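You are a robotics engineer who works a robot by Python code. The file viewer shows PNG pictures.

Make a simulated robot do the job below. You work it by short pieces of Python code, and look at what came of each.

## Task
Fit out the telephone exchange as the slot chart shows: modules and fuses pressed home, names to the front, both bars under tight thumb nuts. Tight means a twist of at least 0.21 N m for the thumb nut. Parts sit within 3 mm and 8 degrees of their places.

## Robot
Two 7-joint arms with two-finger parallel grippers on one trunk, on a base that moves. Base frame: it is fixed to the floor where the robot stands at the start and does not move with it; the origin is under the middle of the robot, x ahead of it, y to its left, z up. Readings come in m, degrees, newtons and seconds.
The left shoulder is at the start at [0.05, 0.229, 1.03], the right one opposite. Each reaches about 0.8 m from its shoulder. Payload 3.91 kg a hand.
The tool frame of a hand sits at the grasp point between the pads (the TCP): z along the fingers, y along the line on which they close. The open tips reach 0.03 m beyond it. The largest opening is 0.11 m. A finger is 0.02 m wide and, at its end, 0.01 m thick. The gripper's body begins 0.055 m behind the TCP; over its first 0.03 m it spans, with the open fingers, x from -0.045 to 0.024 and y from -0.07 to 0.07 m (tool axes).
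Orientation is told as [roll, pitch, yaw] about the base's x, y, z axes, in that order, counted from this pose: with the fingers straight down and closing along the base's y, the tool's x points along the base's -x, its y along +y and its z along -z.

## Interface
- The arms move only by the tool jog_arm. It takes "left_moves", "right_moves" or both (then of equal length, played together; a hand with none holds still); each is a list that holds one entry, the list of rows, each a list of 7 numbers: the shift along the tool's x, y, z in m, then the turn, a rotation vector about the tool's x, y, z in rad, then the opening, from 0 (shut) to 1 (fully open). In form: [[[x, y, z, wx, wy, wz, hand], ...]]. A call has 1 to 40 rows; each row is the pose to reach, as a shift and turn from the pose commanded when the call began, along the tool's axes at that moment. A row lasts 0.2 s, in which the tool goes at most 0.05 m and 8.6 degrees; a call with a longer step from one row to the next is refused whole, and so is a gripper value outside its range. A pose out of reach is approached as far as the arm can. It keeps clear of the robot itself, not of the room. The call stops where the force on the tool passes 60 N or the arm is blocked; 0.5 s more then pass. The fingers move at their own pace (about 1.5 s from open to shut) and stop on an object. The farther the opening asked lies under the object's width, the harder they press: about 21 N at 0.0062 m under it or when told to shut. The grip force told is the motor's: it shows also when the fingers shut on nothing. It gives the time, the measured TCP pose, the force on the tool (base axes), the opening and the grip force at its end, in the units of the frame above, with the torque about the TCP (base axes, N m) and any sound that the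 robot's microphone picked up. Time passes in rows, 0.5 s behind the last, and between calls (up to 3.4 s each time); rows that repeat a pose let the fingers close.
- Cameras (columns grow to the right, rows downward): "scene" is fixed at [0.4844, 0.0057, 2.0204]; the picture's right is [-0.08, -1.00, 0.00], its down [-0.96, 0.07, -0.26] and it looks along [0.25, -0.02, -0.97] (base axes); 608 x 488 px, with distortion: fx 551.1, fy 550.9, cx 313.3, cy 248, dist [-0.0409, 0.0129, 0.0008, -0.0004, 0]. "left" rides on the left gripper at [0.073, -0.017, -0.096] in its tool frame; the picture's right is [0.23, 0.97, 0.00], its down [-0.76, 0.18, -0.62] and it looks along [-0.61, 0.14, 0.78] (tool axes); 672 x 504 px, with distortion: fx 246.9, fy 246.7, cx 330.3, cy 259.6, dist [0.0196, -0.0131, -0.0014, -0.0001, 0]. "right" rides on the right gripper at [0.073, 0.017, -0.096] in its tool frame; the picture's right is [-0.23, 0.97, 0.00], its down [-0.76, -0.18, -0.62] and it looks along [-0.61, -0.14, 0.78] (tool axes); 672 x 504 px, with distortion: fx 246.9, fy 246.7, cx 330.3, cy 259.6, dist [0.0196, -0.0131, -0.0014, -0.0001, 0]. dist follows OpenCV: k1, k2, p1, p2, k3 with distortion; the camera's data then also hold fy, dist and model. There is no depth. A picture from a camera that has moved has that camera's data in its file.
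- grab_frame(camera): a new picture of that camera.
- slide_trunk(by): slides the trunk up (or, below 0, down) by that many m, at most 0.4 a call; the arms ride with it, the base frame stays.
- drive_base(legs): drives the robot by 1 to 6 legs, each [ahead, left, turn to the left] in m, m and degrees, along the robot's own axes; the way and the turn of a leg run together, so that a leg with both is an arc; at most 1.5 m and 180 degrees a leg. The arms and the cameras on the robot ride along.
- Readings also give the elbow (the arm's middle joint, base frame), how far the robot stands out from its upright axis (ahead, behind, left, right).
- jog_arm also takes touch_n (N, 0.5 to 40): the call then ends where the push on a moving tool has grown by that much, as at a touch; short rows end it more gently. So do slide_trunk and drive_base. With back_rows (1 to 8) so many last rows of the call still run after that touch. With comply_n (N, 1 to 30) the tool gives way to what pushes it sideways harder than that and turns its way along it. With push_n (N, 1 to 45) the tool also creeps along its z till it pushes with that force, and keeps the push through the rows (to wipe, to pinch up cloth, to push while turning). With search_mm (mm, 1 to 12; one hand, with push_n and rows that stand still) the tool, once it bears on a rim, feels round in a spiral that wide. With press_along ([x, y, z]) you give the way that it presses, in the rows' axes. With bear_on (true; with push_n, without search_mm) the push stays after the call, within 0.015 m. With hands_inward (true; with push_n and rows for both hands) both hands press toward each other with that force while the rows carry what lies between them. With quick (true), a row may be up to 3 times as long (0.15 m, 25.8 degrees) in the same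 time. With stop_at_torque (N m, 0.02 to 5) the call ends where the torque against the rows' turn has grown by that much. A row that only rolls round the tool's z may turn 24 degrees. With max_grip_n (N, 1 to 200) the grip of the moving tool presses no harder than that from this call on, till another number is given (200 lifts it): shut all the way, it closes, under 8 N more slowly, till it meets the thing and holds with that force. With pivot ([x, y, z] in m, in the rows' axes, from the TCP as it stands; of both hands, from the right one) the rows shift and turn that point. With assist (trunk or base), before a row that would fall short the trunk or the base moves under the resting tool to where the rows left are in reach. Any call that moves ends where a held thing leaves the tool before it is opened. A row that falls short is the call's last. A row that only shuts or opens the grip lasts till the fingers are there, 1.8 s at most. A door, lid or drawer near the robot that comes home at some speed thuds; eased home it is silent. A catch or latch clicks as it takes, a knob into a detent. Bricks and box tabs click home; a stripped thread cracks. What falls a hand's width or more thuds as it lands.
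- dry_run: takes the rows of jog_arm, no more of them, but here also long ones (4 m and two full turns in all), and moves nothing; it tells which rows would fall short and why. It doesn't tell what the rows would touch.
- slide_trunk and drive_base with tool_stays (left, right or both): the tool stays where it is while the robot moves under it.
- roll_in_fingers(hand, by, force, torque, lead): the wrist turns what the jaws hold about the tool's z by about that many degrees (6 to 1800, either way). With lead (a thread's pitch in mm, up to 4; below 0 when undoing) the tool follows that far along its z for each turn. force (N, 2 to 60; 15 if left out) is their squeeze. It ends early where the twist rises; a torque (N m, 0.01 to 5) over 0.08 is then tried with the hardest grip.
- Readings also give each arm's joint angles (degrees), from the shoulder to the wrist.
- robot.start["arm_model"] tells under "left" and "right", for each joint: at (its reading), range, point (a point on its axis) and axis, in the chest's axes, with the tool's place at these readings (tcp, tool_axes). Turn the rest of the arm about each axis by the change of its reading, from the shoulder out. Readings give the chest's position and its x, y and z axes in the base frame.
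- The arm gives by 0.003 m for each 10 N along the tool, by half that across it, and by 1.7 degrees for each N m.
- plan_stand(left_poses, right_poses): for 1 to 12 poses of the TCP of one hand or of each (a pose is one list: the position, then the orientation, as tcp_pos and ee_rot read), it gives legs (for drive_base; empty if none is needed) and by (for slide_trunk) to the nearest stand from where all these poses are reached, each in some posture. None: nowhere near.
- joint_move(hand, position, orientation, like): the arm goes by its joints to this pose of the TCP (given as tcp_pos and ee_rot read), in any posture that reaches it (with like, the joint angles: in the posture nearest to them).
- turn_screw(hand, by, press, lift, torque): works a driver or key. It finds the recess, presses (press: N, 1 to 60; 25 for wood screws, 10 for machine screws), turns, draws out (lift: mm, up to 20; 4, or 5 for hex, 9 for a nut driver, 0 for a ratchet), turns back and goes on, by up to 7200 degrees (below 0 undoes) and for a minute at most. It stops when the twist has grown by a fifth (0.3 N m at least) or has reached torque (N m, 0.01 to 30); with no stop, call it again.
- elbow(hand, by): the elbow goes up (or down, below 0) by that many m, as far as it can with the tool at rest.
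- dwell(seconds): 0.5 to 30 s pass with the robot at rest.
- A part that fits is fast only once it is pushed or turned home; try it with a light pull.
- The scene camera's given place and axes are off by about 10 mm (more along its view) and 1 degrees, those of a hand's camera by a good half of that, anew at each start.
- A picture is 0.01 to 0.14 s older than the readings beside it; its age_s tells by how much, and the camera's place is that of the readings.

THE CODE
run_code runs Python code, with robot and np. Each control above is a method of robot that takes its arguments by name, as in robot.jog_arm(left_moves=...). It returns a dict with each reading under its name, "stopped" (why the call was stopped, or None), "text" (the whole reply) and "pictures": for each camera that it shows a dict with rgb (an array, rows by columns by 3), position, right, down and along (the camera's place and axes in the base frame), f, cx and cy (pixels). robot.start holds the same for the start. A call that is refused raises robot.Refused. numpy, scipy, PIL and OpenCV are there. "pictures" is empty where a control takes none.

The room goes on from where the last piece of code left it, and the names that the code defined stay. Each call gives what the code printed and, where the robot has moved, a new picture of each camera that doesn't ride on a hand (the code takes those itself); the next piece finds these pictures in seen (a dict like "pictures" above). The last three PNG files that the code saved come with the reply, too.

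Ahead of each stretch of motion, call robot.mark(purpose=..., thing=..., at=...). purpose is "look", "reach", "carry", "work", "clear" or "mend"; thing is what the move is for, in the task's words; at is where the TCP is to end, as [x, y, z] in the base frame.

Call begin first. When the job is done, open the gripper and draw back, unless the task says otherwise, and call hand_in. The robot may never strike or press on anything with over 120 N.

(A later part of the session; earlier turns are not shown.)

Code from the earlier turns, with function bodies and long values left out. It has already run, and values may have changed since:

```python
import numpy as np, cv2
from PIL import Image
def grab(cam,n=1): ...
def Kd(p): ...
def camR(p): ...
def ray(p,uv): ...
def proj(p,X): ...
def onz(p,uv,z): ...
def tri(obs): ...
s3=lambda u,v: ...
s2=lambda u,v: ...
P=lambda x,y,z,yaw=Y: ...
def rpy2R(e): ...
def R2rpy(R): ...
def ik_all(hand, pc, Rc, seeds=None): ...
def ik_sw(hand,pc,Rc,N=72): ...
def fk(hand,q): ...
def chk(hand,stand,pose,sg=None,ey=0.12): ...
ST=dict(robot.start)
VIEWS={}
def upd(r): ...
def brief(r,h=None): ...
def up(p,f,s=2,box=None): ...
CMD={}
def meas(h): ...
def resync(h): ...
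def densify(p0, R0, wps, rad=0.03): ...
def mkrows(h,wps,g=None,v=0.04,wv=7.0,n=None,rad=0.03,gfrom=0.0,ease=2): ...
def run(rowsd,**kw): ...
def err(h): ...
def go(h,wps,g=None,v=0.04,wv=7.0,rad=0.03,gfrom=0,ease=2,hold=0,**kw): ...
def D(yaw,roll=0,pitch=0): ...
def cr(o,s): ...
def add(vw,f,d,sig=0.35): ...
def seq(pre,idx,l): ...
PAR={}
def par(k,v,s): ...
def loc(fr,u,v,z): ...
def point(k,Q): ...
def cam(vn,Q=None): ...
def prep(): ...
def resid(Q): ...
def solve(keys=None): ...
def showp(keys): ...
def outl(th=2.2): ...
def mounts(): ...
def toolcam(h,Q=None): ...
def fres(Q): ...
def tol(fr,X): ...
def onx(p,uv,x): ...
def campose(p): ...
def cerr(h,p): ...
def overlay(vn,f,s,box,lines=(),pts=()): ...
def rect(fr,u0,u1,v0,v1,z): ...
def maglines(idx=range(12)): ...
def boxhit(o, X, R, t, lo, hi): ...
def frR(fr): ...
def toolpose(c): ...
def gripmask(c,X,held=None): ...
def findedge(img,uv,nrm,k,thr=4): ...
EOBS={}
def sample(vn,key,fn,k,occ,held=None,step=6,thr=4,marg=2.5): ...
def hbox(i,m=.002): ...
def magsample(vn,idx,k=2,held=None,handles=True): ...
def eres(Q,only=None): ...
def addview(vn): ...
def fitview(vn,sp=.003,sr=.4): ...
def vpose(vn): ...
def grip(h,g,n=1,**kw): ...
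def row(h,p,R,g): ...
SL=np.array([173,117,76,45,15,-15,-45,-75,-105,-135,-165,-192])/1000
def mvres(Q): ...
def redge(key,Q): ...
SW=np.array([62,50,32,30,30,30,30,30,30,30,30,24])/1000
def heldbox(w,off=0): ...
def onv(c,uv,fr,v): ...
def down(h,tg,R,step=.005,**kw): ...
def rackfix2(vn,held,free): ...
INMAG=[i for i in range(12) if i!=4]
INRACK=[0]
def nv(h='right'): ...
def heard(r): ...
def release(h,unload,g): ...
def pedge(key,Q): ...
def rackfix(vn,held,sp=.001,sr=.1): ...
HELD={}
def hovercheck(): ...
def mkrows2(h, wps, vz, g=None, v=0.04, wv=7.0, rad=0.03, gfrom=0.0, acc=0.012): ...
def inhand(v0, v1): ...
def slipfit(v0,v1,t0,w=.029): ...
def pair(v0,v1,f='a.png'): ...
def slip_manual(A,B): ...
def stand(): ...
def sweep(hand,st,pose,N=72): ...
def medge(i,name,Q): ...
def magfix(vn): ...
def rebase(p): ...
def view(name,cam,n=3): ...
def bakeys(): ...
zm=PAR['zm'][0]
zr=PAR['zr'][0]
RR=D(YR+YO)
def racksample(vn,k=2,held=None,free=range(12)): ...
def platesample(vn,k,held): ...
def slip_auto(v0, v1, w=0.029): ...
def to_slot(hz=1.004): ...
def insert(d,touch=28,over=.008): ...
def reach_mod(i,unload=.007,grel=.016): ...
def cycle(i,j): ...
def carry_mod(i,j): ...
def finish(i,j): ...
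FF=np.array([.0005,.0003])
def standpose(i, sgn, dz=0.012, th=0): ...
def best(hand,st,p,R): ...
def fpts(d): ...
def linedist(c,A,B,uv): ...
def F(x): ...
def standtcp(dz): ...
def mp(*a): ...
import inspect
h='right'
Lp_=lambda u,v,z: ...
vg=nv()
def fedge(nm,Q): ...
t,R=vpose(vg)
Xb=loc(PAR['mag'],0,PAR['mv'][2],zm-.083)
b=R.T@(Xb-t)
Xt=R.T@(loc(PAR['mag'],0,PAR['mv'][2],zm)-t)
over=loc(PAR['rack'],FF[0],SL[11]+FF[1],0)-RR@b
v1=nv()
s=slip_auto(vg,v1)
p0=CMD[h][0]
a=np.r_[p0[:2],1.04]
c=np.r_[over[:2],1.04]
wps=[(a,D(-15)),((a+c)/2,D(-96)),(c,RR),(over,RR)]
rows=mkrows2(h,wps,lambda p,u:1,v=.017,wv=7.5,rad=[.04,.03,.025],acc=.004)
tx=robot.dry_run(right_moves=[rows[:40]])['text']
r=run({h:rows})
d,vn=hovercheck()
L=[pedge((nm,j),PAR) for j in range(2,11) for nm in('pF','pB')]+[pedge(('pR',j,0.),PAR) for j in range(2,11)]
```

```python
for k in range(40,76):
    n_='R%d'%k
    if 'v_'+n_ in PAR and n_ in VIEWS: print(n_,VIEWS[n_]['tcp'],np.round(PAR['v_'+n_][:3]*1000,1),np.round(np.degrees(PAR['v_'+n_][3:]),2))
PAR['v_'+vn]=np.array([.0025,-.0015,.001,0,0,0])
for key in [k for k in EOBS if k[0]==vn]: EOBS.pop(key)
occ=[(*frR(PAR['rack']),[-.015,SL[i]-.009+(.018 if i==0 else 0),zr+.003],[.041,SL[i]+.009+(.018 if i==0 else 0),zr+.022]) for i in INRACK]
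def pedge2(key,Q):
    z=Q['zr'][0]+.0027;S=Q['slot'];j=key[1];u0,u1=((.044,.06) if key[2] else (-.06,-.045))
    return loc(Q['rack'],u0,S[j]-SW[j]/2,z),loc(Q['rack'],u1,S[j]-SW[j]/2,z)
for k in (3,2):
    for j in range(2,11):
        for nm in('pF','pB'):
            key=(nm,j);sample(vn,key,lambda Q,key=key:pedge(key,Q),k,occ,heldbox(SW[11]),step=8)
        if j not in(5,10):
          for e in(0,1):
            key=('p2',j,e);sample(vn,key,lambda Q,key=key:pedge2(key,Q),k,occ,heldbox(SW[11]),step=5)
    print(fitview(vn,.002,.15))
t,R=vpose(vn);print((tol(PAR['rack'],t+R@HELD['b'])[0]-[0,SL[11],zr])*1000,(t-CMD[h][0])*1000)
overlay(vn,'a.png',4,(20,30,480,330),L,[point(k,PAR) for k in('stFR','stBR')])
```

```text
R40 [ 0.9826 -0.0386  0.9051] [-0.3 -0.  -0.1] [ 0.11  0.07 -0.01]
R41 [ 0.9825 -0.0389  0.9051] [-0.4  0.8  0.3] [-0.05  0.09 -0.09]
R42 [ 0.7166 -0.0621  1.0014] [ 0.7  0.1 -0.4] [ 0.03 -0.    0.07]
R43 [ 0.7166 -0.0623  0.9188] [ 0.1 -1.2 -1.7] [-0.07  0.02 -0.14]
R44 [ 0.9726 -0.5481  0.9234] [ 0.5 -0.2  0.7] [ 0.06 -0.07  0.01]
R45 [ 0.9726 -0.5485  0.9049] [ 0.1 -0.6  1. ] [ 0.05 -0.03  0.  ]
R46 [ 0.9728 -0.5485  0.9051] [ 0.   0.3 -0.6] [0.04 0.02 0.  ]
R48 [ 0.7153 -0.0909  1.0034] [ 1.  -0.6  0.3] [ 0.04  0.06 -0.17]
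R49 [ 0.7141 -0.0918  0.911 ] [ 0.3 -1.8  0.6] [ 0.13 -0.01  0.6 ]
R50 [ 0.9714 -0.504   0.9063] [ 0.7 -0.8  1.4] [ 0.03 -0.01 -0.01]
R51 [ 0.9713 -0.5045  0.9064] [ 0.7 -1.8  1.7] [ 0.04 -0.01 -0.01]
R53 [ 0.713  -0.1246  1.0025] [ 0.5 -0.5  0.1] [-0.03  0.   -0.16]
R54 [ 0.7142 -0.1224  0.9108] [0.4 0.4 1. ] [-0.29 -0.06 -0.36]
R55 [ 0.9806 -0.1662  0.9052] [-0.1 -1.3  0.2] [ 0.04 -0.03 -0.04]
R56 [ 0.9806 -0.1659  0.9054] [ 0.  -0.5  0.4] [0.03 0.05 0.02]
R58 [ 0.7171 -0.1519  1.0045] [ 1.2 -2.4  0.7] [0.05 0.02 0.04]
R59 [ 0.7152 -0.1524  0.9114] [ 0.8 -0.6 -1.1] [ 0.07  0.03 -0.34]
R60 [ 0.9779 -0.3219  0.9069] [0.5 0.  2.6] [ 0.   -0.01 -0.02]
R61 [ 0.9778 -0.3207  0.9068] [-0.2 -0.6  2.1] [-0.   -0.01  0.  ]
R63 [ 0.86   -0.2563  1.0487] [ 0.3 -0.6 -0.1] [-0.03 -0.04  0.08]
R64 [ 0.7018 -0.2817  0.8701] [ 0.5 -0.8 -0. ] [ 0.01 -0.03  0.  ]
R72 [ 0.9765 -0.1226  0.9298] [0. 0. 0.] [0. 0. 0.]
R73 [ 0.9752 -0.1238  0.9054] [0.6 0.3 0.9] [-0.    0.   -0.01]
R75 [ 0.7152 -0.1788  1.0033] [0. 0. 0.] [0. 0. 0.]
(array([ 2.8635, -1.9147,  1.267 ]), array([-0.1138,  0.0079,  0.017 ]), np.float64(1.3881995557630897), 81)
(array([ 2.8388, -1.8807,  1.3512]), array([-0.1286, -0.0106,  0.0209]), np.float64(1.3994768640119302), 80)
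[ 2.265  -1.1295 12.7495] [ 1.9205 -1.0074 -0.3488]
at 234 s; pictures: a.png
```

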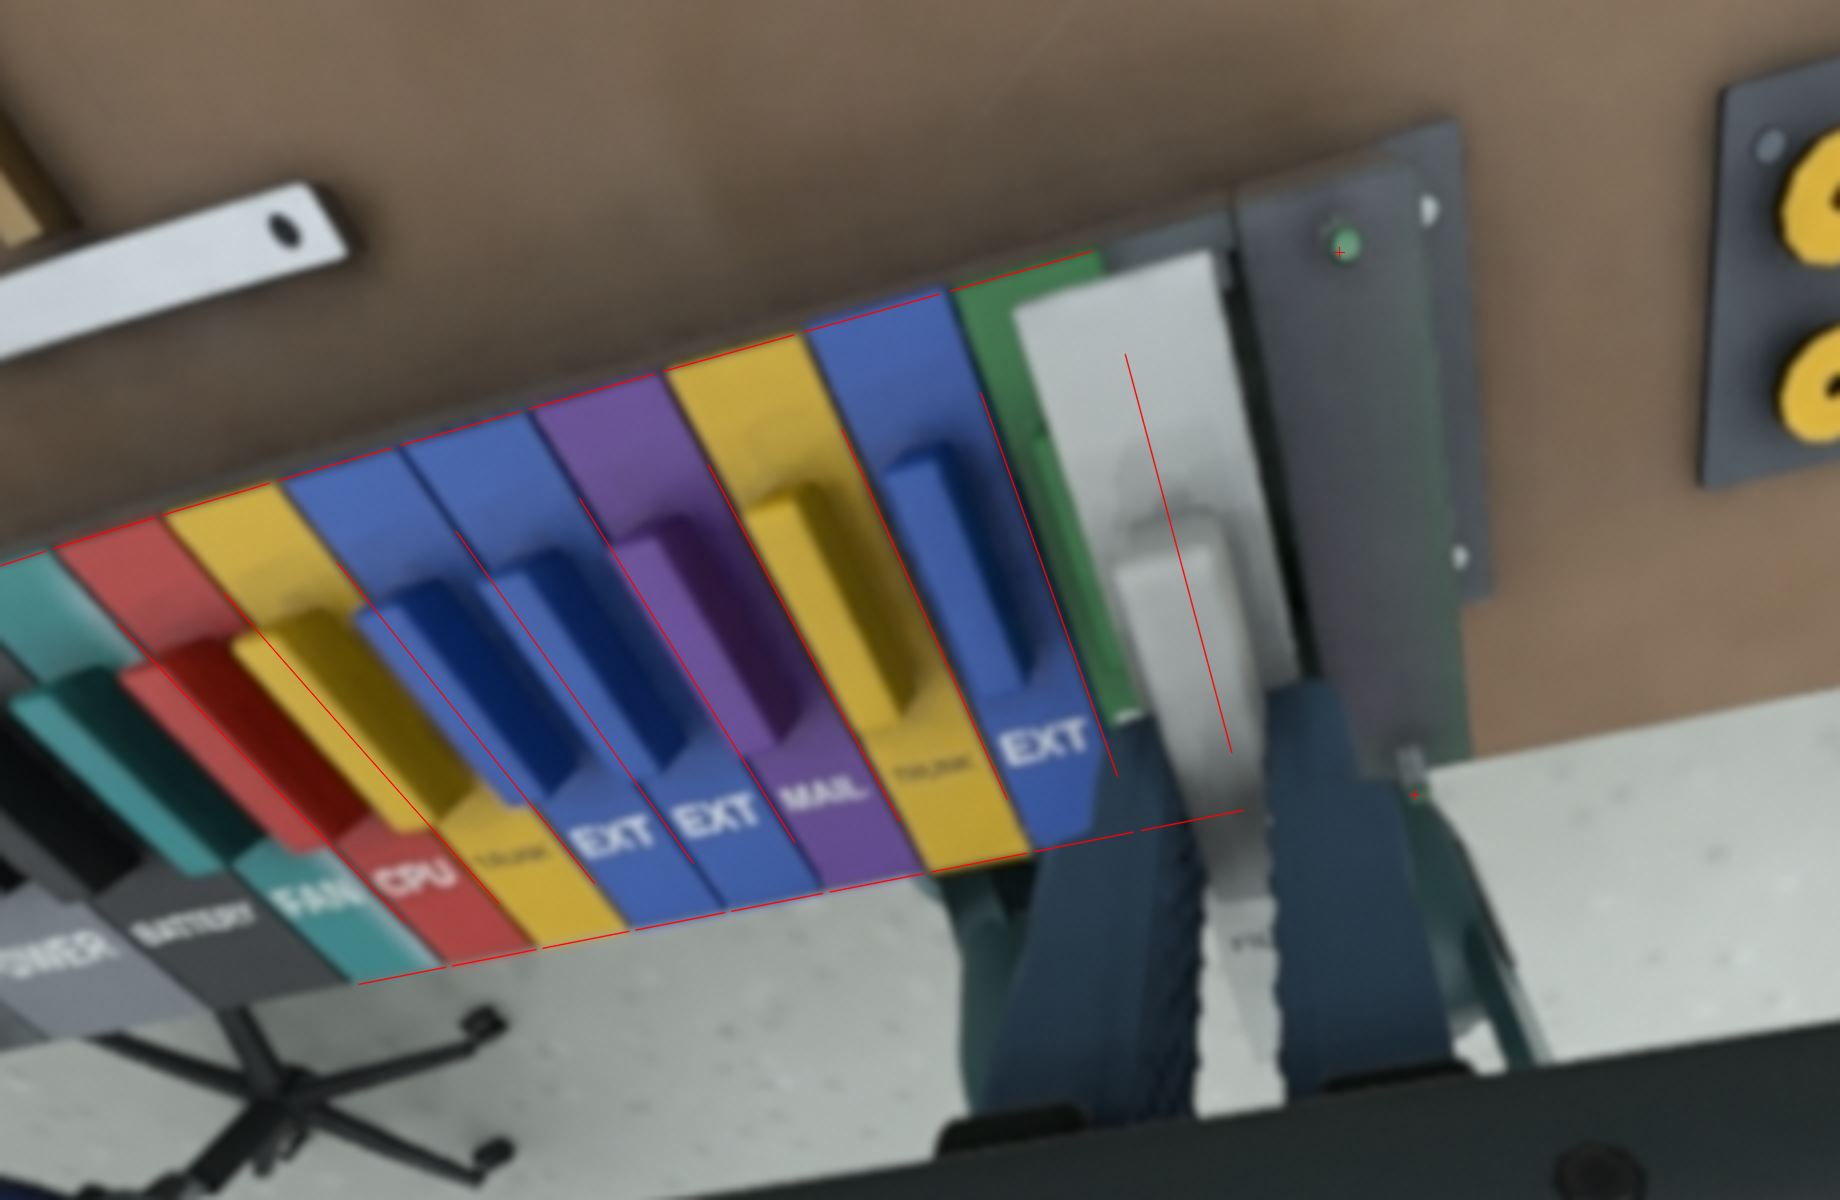

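```python
r,d,vn=insert(np.array([.0021,-.001,.0125]))
up(VIEWS[vn],'a.png',3,(20,0,660,400))
```

```text
t=238.5 stop=None
 right: p=[0.7157, -0.1798, 0.9115] e=[0.2, 0.0, 179.0] F=[-1.2, -4.5, 25.1] T=[-0.14, 0.14, 0.03] w=0.011 g=21.3 q=[106.2, 57.4, -124.6, 132.3, -97.7, 69.0, 94.6]
 meas-cmd [ 0.85 -0.55  7.89] [-0.2   0.    0.02]
  heard snap
R76 plate off seat [ 0.9331  1.3486 -1.9289] by reading z -0.10774822887671398 (np.float64(1.4947959315210355), 19)
at 239 s; pictures: scene, a.png
```

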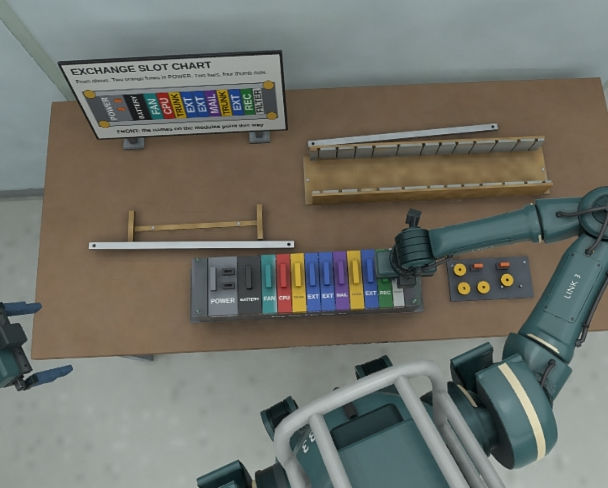

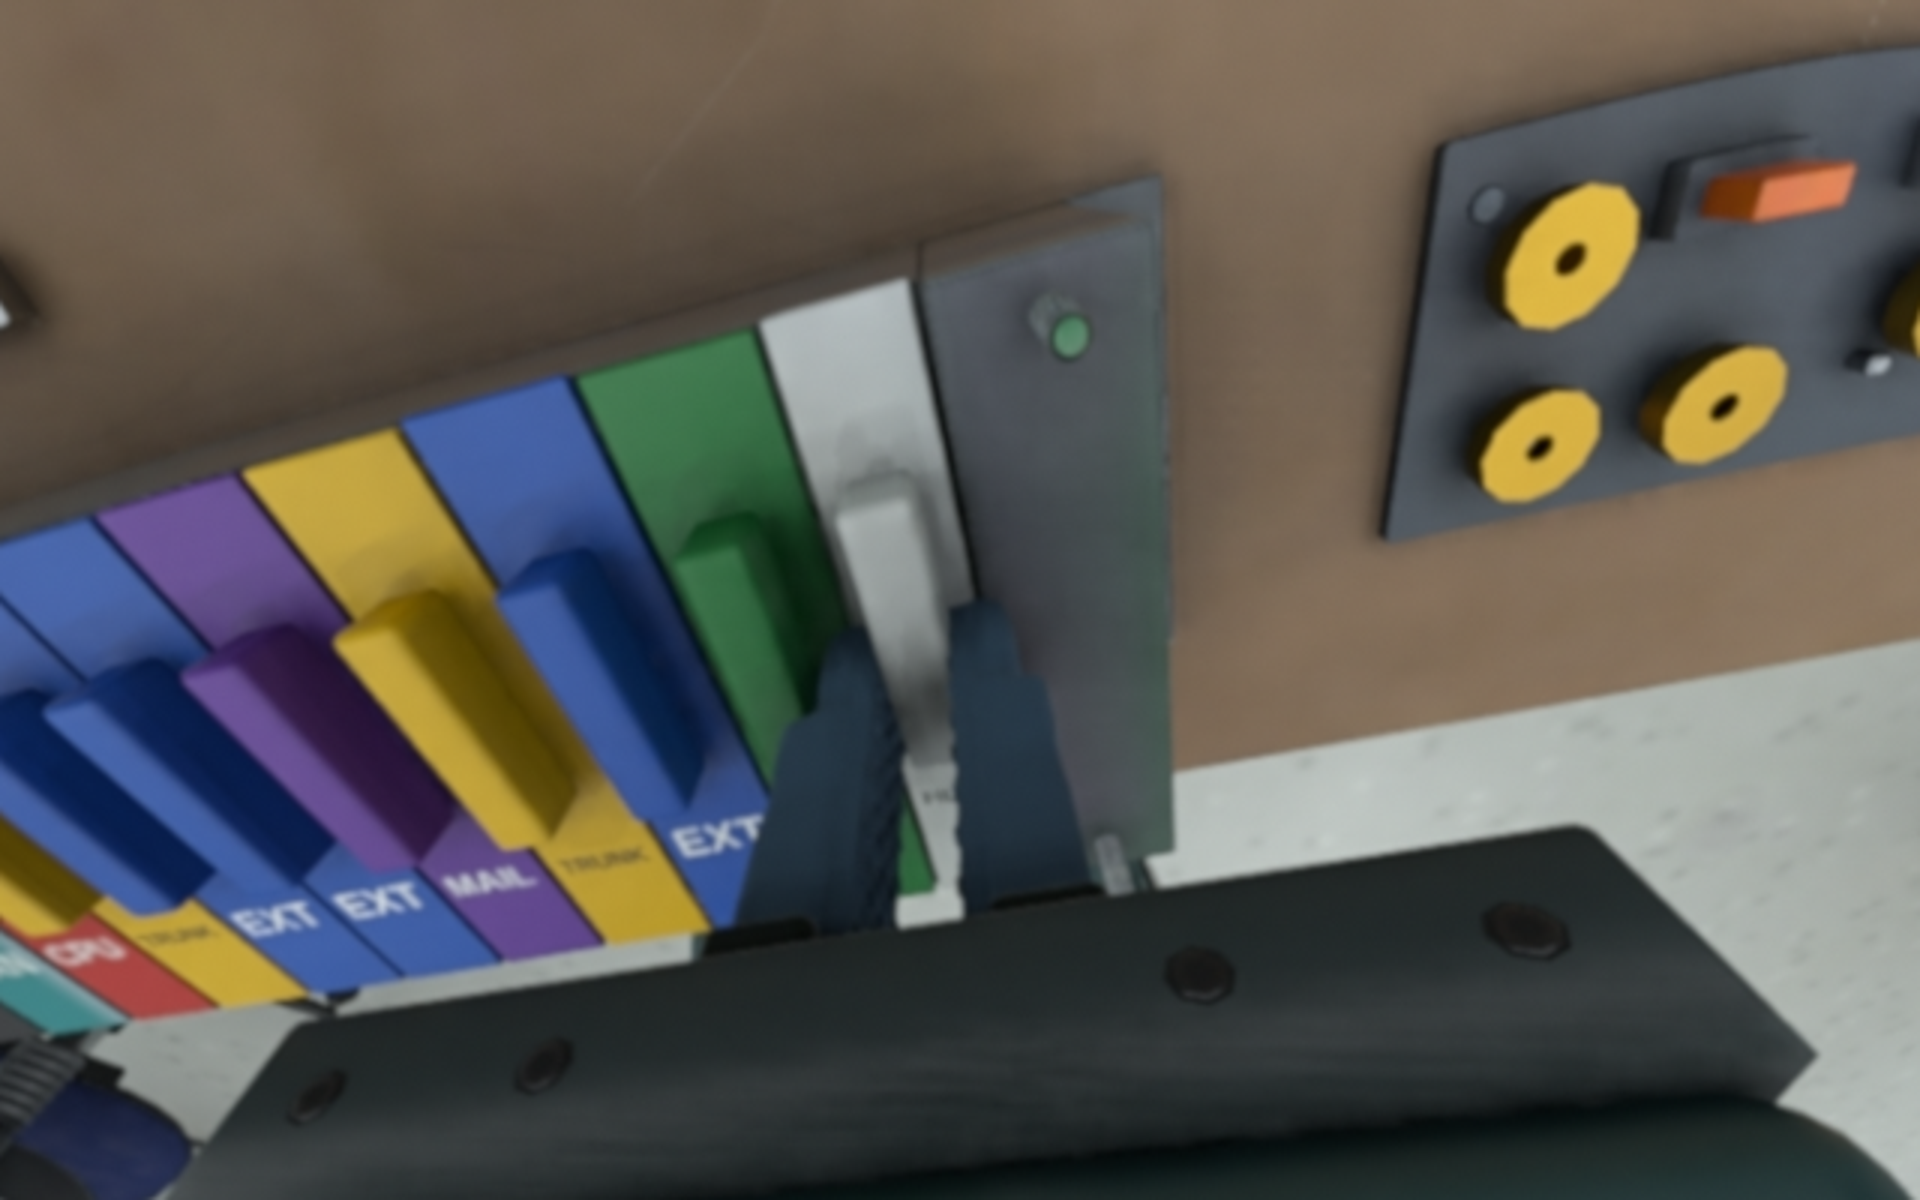

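```python
INRACK.append(11)
F1=np.array([0.7398,-0.3767,0.812]);F2=np.array([0.7386,-0.4371,0.812])
def tiles(items,f,s=6,hw=(45,35),cols=3,pts=None):
    ims=[]
    for vn_,X in items:
        c=proj(cam(vn_),X)[0];b=(int(c[0]-hw[0]),int(c[1]-hw[1]),int(c[0]+hw[0]),int(c[1]+hw[1]))
        im=Image.fromarray(VIEWS[vn_]['rgb']).crop(b);im=np.array(im.resize((im.width*s,im.height*s),Image.BICUBIC))
        cv2.putText(im,f'{vn_} {b[:2]}',(5,18),0,.6,(0,255,0),1);ims.append(im);print(vn_,b)
    while len(ims)%cols: ims.append(np.zeros_like(ims[0]))
    Image.fromarray(np.vstack([np.hstack(ims[i:i+cols]) for i in range(0,len(ims),cols)])).save(f)
def visible(X,dmax=.35):
    out=[]
    for n_,p in VIEWS.items():
        if p['cam']=='scene': continue
        c=cam(n_);d=X-c['position']
        if d@c['along']<.03: continue
        uv=proj(c,X)[0]
        if 10<uv[0]<660 and 10<uv[1]<490 and np.linalg.norm(d)<dmax and not gripmask(c,X[None],None)[0]: out.append((n_,round(np.linalg.norm(d),3),np.round(uv).tolist(),np.round(d/np.linalg.norm(d),2).tolist()))
    return out
for X in(F1,F2): print(*visible(X),sep='\n');print()
SK=[loc(PAR['rack'],u,SL[0]-.013,.8876) for u in(-.001,.029)]
print(*visible(SK[1],.25),sep='\n')
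```

```text
('R25', np.float64(0.302), [342.0, 355.0], [-0.56, 0.02, -0.83])
('R75', np.float64(0.343), [529.0, 64.0], [-0.14, -0.52, -0.84])
('R76', np.float64(0.269), [624.0, 65.0], [-0.17, -0.67, -0.72])

('R25', np.float64(0.307), [283.0, 119.0], [-0.55, -0.18, -0.81])

('R14', np.float64(0.232), [386.0, 189.0], [0.42, 0.12, -0.9])
('R15', np.float64(0.158), [408.0, 248.0], [0.62, 0.16, -0.77])
('R18', np.float64(0.243), [434.0, 177.0], [0.4, 0.28, -0.87])
('R19', np.float64(0.169), [480.0, 234.0], [0.58, 0.39, -0.72])
('R26', np.float64(0.25), [471.0, 165.0], [0.38, 0.39, -0.84])
('R27', np.float64(0.182), [540.0, 220.0], [0.53, 0.53, -0.66])
('R31', np.float64(0.201), [602.0, 216.0], [0.5, 0.63, -0.59])
('R35', np.float64(0.222), [660.0, 205.0], [0.46, 0.71, -0.54])
at 239 s; pictures: none, as the robot has not moved
```

```python
Sm=(SK[0]+SK[1])/2
tiles([('R14',Sm),('R15',Sm),('R19',Sm),('R27',Sm)],'a.png',s=8,hw=(60,55),cols=2)
print([(n_,np.round(VIEWS[n_]['tcp'],2),VIEWS[n_]['ee']) for n_ in VIEWS if VIEWS[n_]['cam']=='right' and VIEWS[n_]['tcp'][1]<-.2 and VIEWS[n_]['tcp'][0]<.9])
tiles([('R75',F1),('R76',F1),('R75',F2),('R25',F1),('R63',F1),('R63',F2)],'b.png',s=10,hw=(32,26),cols=3)
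```

```text
R14 (323, 117, 443, 227)
R15 (347, 172, 467, 282)
R19 (424, 156, 544, 266)
R27 (488, 140, 608, 250)
[('R0', array([ 0.34, -0.24,  1.1 ]), array([0.1, 0. , 0. ])), ('R63', array([ 0.86, -0.26,  1.05]), array([  0. ,   0.4, 179. ])), ('R64', array([ 0.7 , -0.28,  0.87]), array([   0.4,    0. , -117.7])), ('R65', array([ 0.7 , -0.28,  0.83]), array([   0.2,    0.1, -117.2])), ('R66', array([ 0.7 , -0.28,  0.83]), array([   0.2,    0. , -117.2])), ('R67', array([ 0.7 , -0.28,  0.86]), array([   0.2,    0.1, -117.2]))]
R75 (497, 37, 561, 89)
R76 (592, 38, 656, 90)
R75 (566, 21, 630, 73)
R25 (310, 328, 374, 380)
R63 (397, 176, 461, 228)
R63 (441, 167, 505, 219)
at 239 s; pictures: a.png, b.png
```

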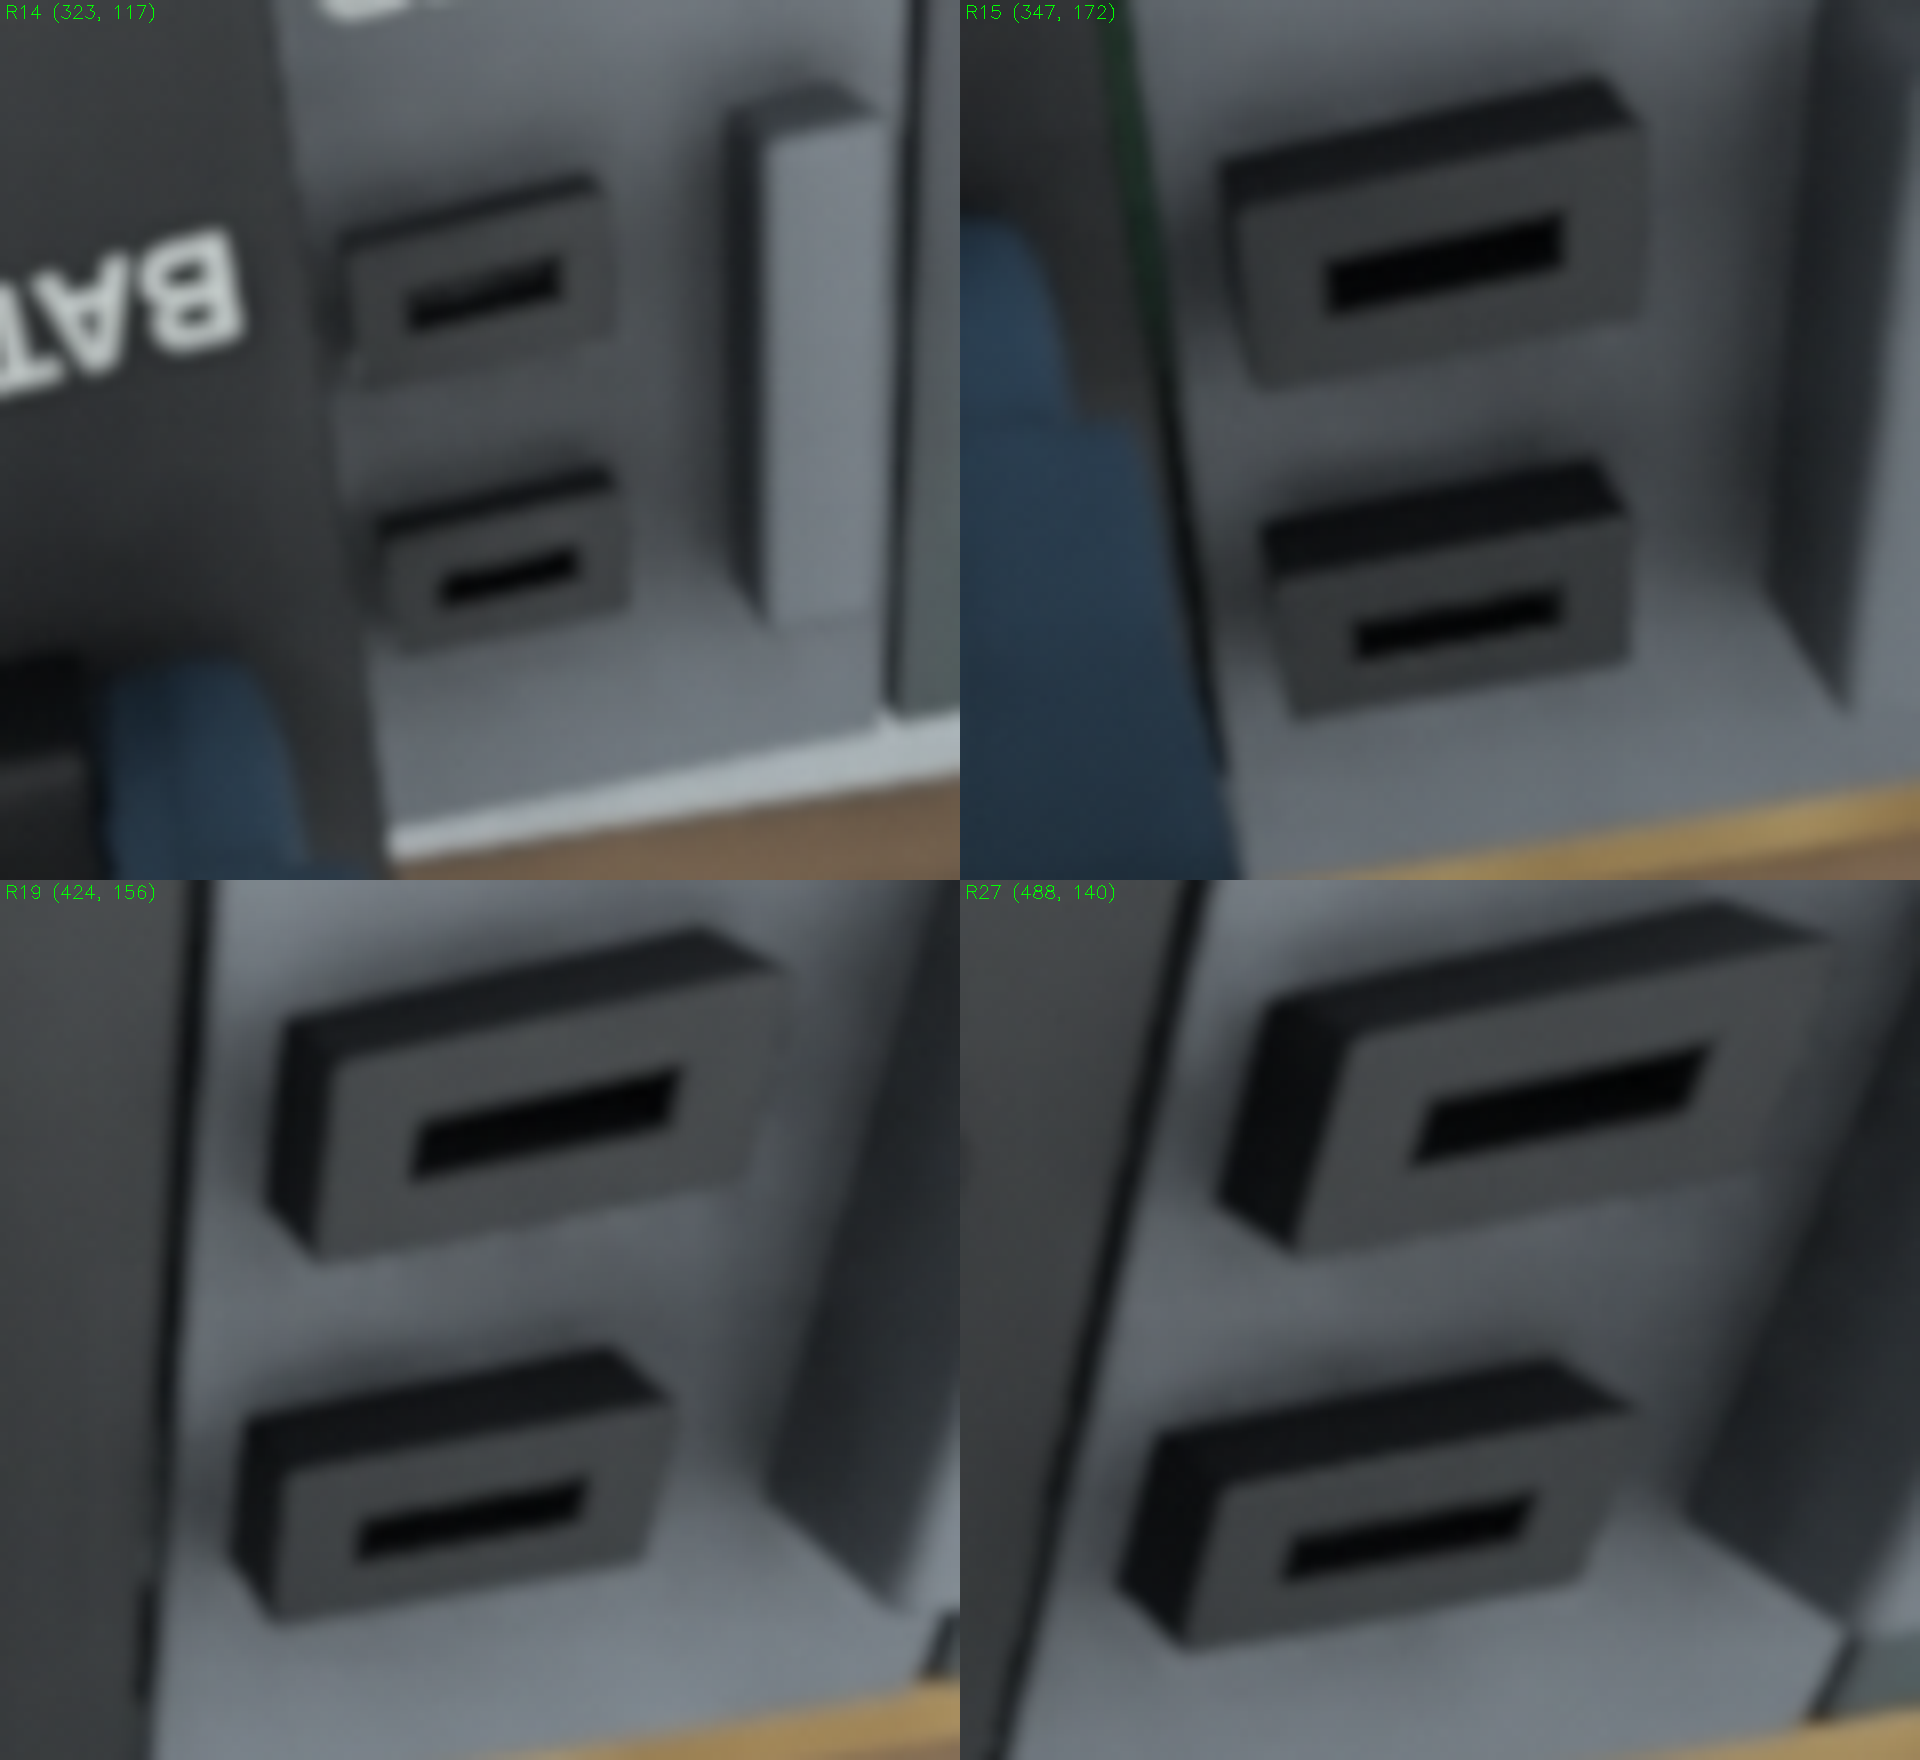

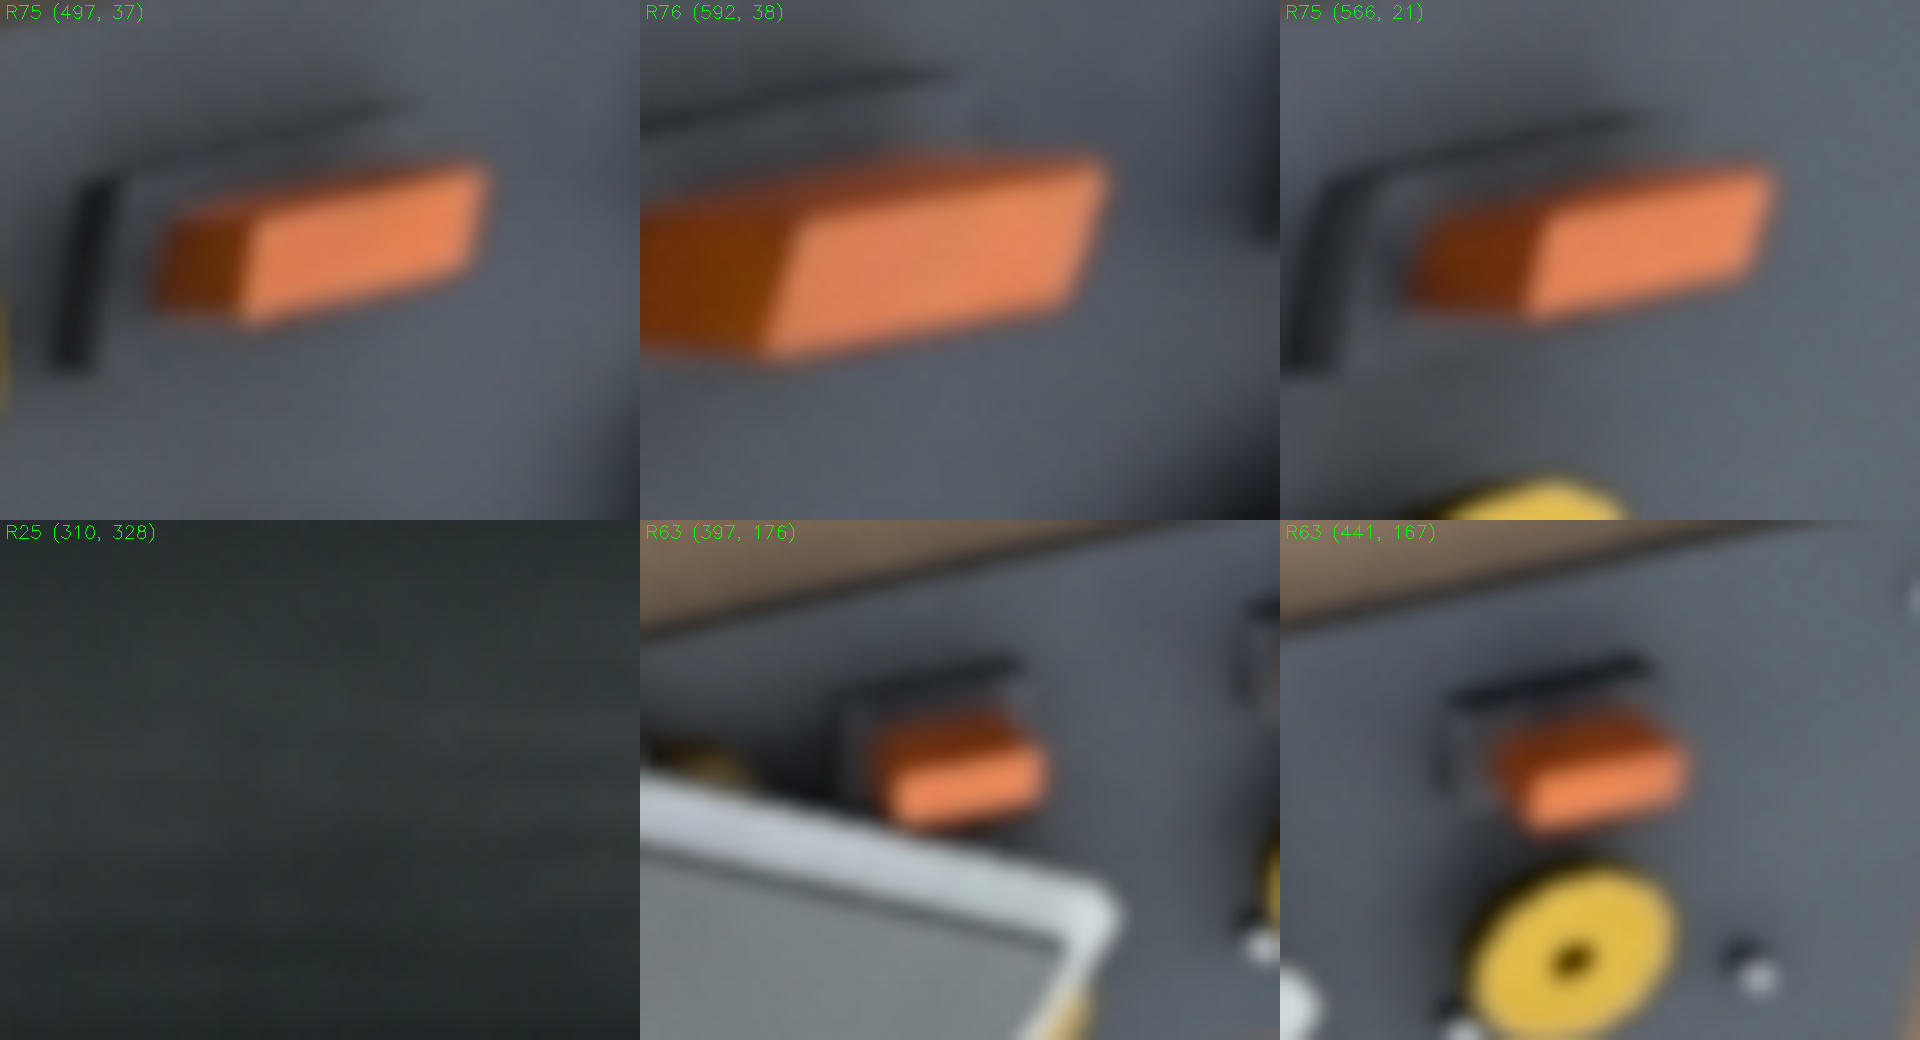

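```python
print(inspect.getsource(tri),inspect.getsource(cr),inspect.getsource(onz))
def px(o,off,s,pts): return [(np.array(p)-off+.5)/s-.5+o for p in pts]
A={'R15':px((347,172),(960,0),8,[(1238,210),(1643,123),(1643,313),(1262,390),(1325,262),(1566,210),(1564,266),(1329,316),(1278,582),(1630,515),(1633,660),(1296,720),(1353,625),(1563,586),(1562,622),(1354,662)]),
'R19':px((424,156),(0,880),8,[(335,1062),(790,968),(742,1178),(316,1266),(422,1122),(685,1064),(670,1126),(410,1182),(288,1472),(678,1400),(644,1558),(276,1626),(362,1522),(590,1475),(580,1520),(353,1562)]),
'R27':px((488,140),(960,880),8,[(1352,1040),(1832,938),(1756,1175),(1296,1260),(1432,1103),(1715,1040),(1687,1108),(1408,1168),(1224,1486),(1638,1410),(1580,1580),(1184,1654),(1296,1537),(1540,1490),(1520,1538),(1280,1584)])}
def tri2(obs):
    M=np.zeros((3,3));b=np.zeros(3)
    for v_,uv in obs:
        c=cam(v_);d=np.ravel(ray(c,uv));d=d/np.linalg.norm(d);Pm=np.eye(3)-np.outer(d,d);M+=Pm;b+=Pm@c['position']
    X=np.linalg.solve(M,b);return X,np.round([np.linalg.norm(proj(cam(v_),X)[0]-uv) for v_,uv in obs],1)
for k in range(16):
    X,e=tri2([(v_,A[v_][k]) for v_ in A]);print(k,np.round((tol(PAR['rack'],X)[0]-[0,SL[0],0])*1000,1),e)
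B={'R75':px((497,37),(0,0),10,[(258,218),(490,168),(468,268),(240,324)]),'R76':px((592,38),(640,0),10,[(803,220),(1110,163),(1066,303),(763,360)]),'R63':px((397,176),(640,520),10,[(893,776),(1044,744),(1044,800),(900,830)])}
for k in range(4): print(*tri2([(v_,B[v_][k]) for v_ in B]))
B2={'R75':px((566,21),(1280,0),10,[(1551,215),(1776,172),(1748,274),(1526,322)]),'R63':px((441,167),(1280,520),10,[(1528,780),(1686,746),(1682,800),(1532,832)])}
for k in range(4): print(*tri2([(v_,B2[v_][k]) for v_ in B2]))
st=stand()
for nm,p in [('F1',F1+[0,0,.016]),('F2',F2+[0,0,.016]),('F1up',F1+[0,0,.17]),('mid',np.array([.74,-.15,.98])),('S0',SK[0]+[0,0,.035]),('S1',SK[1]+[0,0,.035])]:
    for yaw in(-271,-181,-91,-1):
        print(nm,yaw,best('right',st,p,D(yaw))[0])
```

```text
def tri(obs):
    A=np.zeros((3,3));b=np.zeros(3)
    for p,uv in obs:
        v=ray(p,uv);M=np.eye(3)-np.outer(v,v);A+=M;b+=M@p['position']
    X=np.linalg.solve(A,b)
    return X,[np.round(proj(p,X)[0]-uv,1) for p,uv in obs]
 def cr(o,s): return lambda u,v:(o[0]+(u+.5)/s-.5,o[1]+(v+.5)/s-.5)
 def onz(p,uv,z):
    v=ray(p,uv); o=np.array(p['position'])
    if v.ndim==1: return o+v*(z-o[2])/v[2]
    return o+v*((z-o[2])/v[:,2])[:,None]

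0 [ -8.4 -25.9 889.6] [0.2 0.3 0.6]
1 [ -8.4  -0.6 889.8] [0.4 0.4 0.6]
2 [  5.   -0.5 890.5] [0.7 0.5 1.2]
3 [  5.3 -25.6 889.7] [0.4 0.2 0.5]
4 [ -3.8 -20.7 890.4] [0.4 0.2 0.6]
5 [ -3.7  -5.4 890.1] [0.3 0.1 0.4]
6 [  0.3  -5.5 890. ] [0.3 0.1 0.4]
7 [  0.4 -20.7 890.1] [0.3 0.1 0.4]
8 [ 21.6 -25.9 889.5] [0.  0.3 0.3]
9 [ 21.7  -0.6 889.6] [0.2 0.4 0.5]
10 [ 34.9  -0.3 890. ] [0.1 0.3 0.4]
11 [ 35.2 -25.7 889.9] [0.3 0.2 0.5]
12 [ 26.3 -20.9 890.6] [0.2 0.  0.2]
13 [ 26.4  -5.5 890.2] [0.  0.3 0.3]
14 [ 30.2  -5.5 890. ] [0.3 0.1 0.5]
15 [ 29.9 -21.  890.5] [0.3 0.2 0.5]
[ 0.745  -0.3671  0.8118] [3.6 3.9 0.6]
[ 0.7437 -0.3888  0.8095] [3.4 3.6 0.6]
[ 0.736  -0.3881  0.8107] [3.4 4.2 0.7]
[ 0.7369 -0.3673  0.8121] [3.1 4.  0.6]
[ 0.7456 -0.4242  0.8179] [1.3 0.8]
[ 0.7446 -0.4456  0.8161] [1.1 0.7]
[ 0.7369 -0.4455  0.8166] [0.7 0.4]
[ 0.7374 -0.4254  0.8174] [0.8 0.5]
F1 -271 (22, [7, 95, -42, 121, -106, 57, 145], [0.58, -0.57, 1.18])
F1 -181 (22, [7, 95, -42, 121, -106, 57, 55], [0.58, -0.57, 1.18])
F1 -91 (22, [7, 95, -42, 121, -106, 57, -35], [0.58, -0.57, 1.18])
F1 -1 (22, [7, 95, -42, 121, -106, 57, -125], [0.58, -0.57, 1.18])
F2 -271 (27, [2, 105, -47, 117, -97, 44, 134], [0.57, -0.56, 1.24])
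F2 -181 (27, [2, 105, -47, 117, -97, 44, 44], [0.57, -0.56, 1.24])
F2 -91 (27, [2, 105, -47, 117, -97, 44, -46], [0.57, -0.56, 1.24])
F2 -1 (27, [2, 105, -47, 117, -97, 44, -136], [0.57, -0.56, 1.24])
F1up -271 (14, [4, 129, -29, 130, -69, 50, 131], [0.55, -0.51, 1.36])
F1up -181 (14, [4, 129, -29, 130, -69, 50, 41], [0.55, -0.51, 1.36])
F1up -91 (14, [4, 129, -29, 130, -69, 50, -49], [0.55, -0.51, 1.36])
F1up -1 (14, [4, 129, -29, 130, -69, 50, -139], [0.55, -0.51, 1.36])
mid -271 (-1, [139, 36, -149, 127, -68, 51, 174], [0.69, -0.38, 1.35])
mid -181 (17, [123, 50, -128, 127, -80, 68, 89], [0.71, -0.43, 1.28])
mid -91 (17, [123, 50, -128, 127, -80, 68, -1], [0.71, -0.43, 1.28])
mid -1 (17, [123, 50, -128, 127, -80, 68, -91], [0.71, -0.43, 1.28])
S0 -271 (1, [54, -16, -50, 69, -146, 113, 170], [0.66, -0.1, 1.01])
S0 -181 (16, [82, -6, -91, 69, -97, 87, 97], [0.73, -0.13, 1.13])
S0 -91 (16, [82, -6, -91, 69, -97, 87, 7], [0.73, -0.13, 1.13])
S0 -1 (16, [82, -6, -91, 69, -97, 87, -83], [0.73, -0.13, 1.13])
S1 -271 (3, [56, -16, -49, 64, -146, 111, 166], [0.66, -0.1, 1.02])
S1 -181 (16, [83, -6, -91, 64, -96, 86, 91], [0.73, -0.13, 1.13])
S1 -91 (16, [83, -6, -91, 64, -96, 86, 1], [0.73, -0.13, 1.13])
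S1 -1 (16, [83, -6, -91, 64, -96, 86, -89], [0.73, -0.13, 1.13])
at 239 s; pictures: none, as the robot has not moved
```

```python
h='right';p,R=CMD[h];q=p+[0,0,.007]
RF=D(-91.0)
F1=np.array([.7403,-.3775,.812])
hov=F1+[0,0,.0294+.012]
robot.mark(purpose='clear',thing='FILTER module',at=[float(q[0]),float(q[1]),.96])
release(h,.007,.016/.11)
robot.mark(purpose='reach',thing='first fuse',at=(F1+[0,0,.014]).tolist())
wps=[(np.r_[q[:2],.965],R),(np.r_[hov[0],-.36,.95],RF),(hov,RF)]
rows=mkrows(h,wps,g=.016/.11,v=.035,rad=[.03,.05],ease=3)
tx=robot.dry_run(right_moves=[rows])['text'];print(len(rows),tx);assert tx.startswith('every row')
r=run({h:rows});brief(r,h);heard(r);print(err(h))
vn=nv();addview(vn);up(VIEWS[vn],'a.png',2);up(VIEWS[vn],'b.png',8,(240,120,440,320));print(vn)
```

```text
21 every row is in reach
t=243.9 stop=None
 right: p=[0.7416, -0.3788, 0.8536] e=[0.2, -0.1, -91.1] F=[0.2, -0.3, 0.0] T=[-0.01, 0.02, -0.01] w=0.0163 g=0.0 q=[101.3, 97.3, -127.8, 123.9, -107.0, 69.0, -38.8]
(array([ 1.3, -1.3,  0.2]), array([-0.1, -0.2, -0.1]))
R77
at 244 s; pictures: scene, a.png, b.png
```

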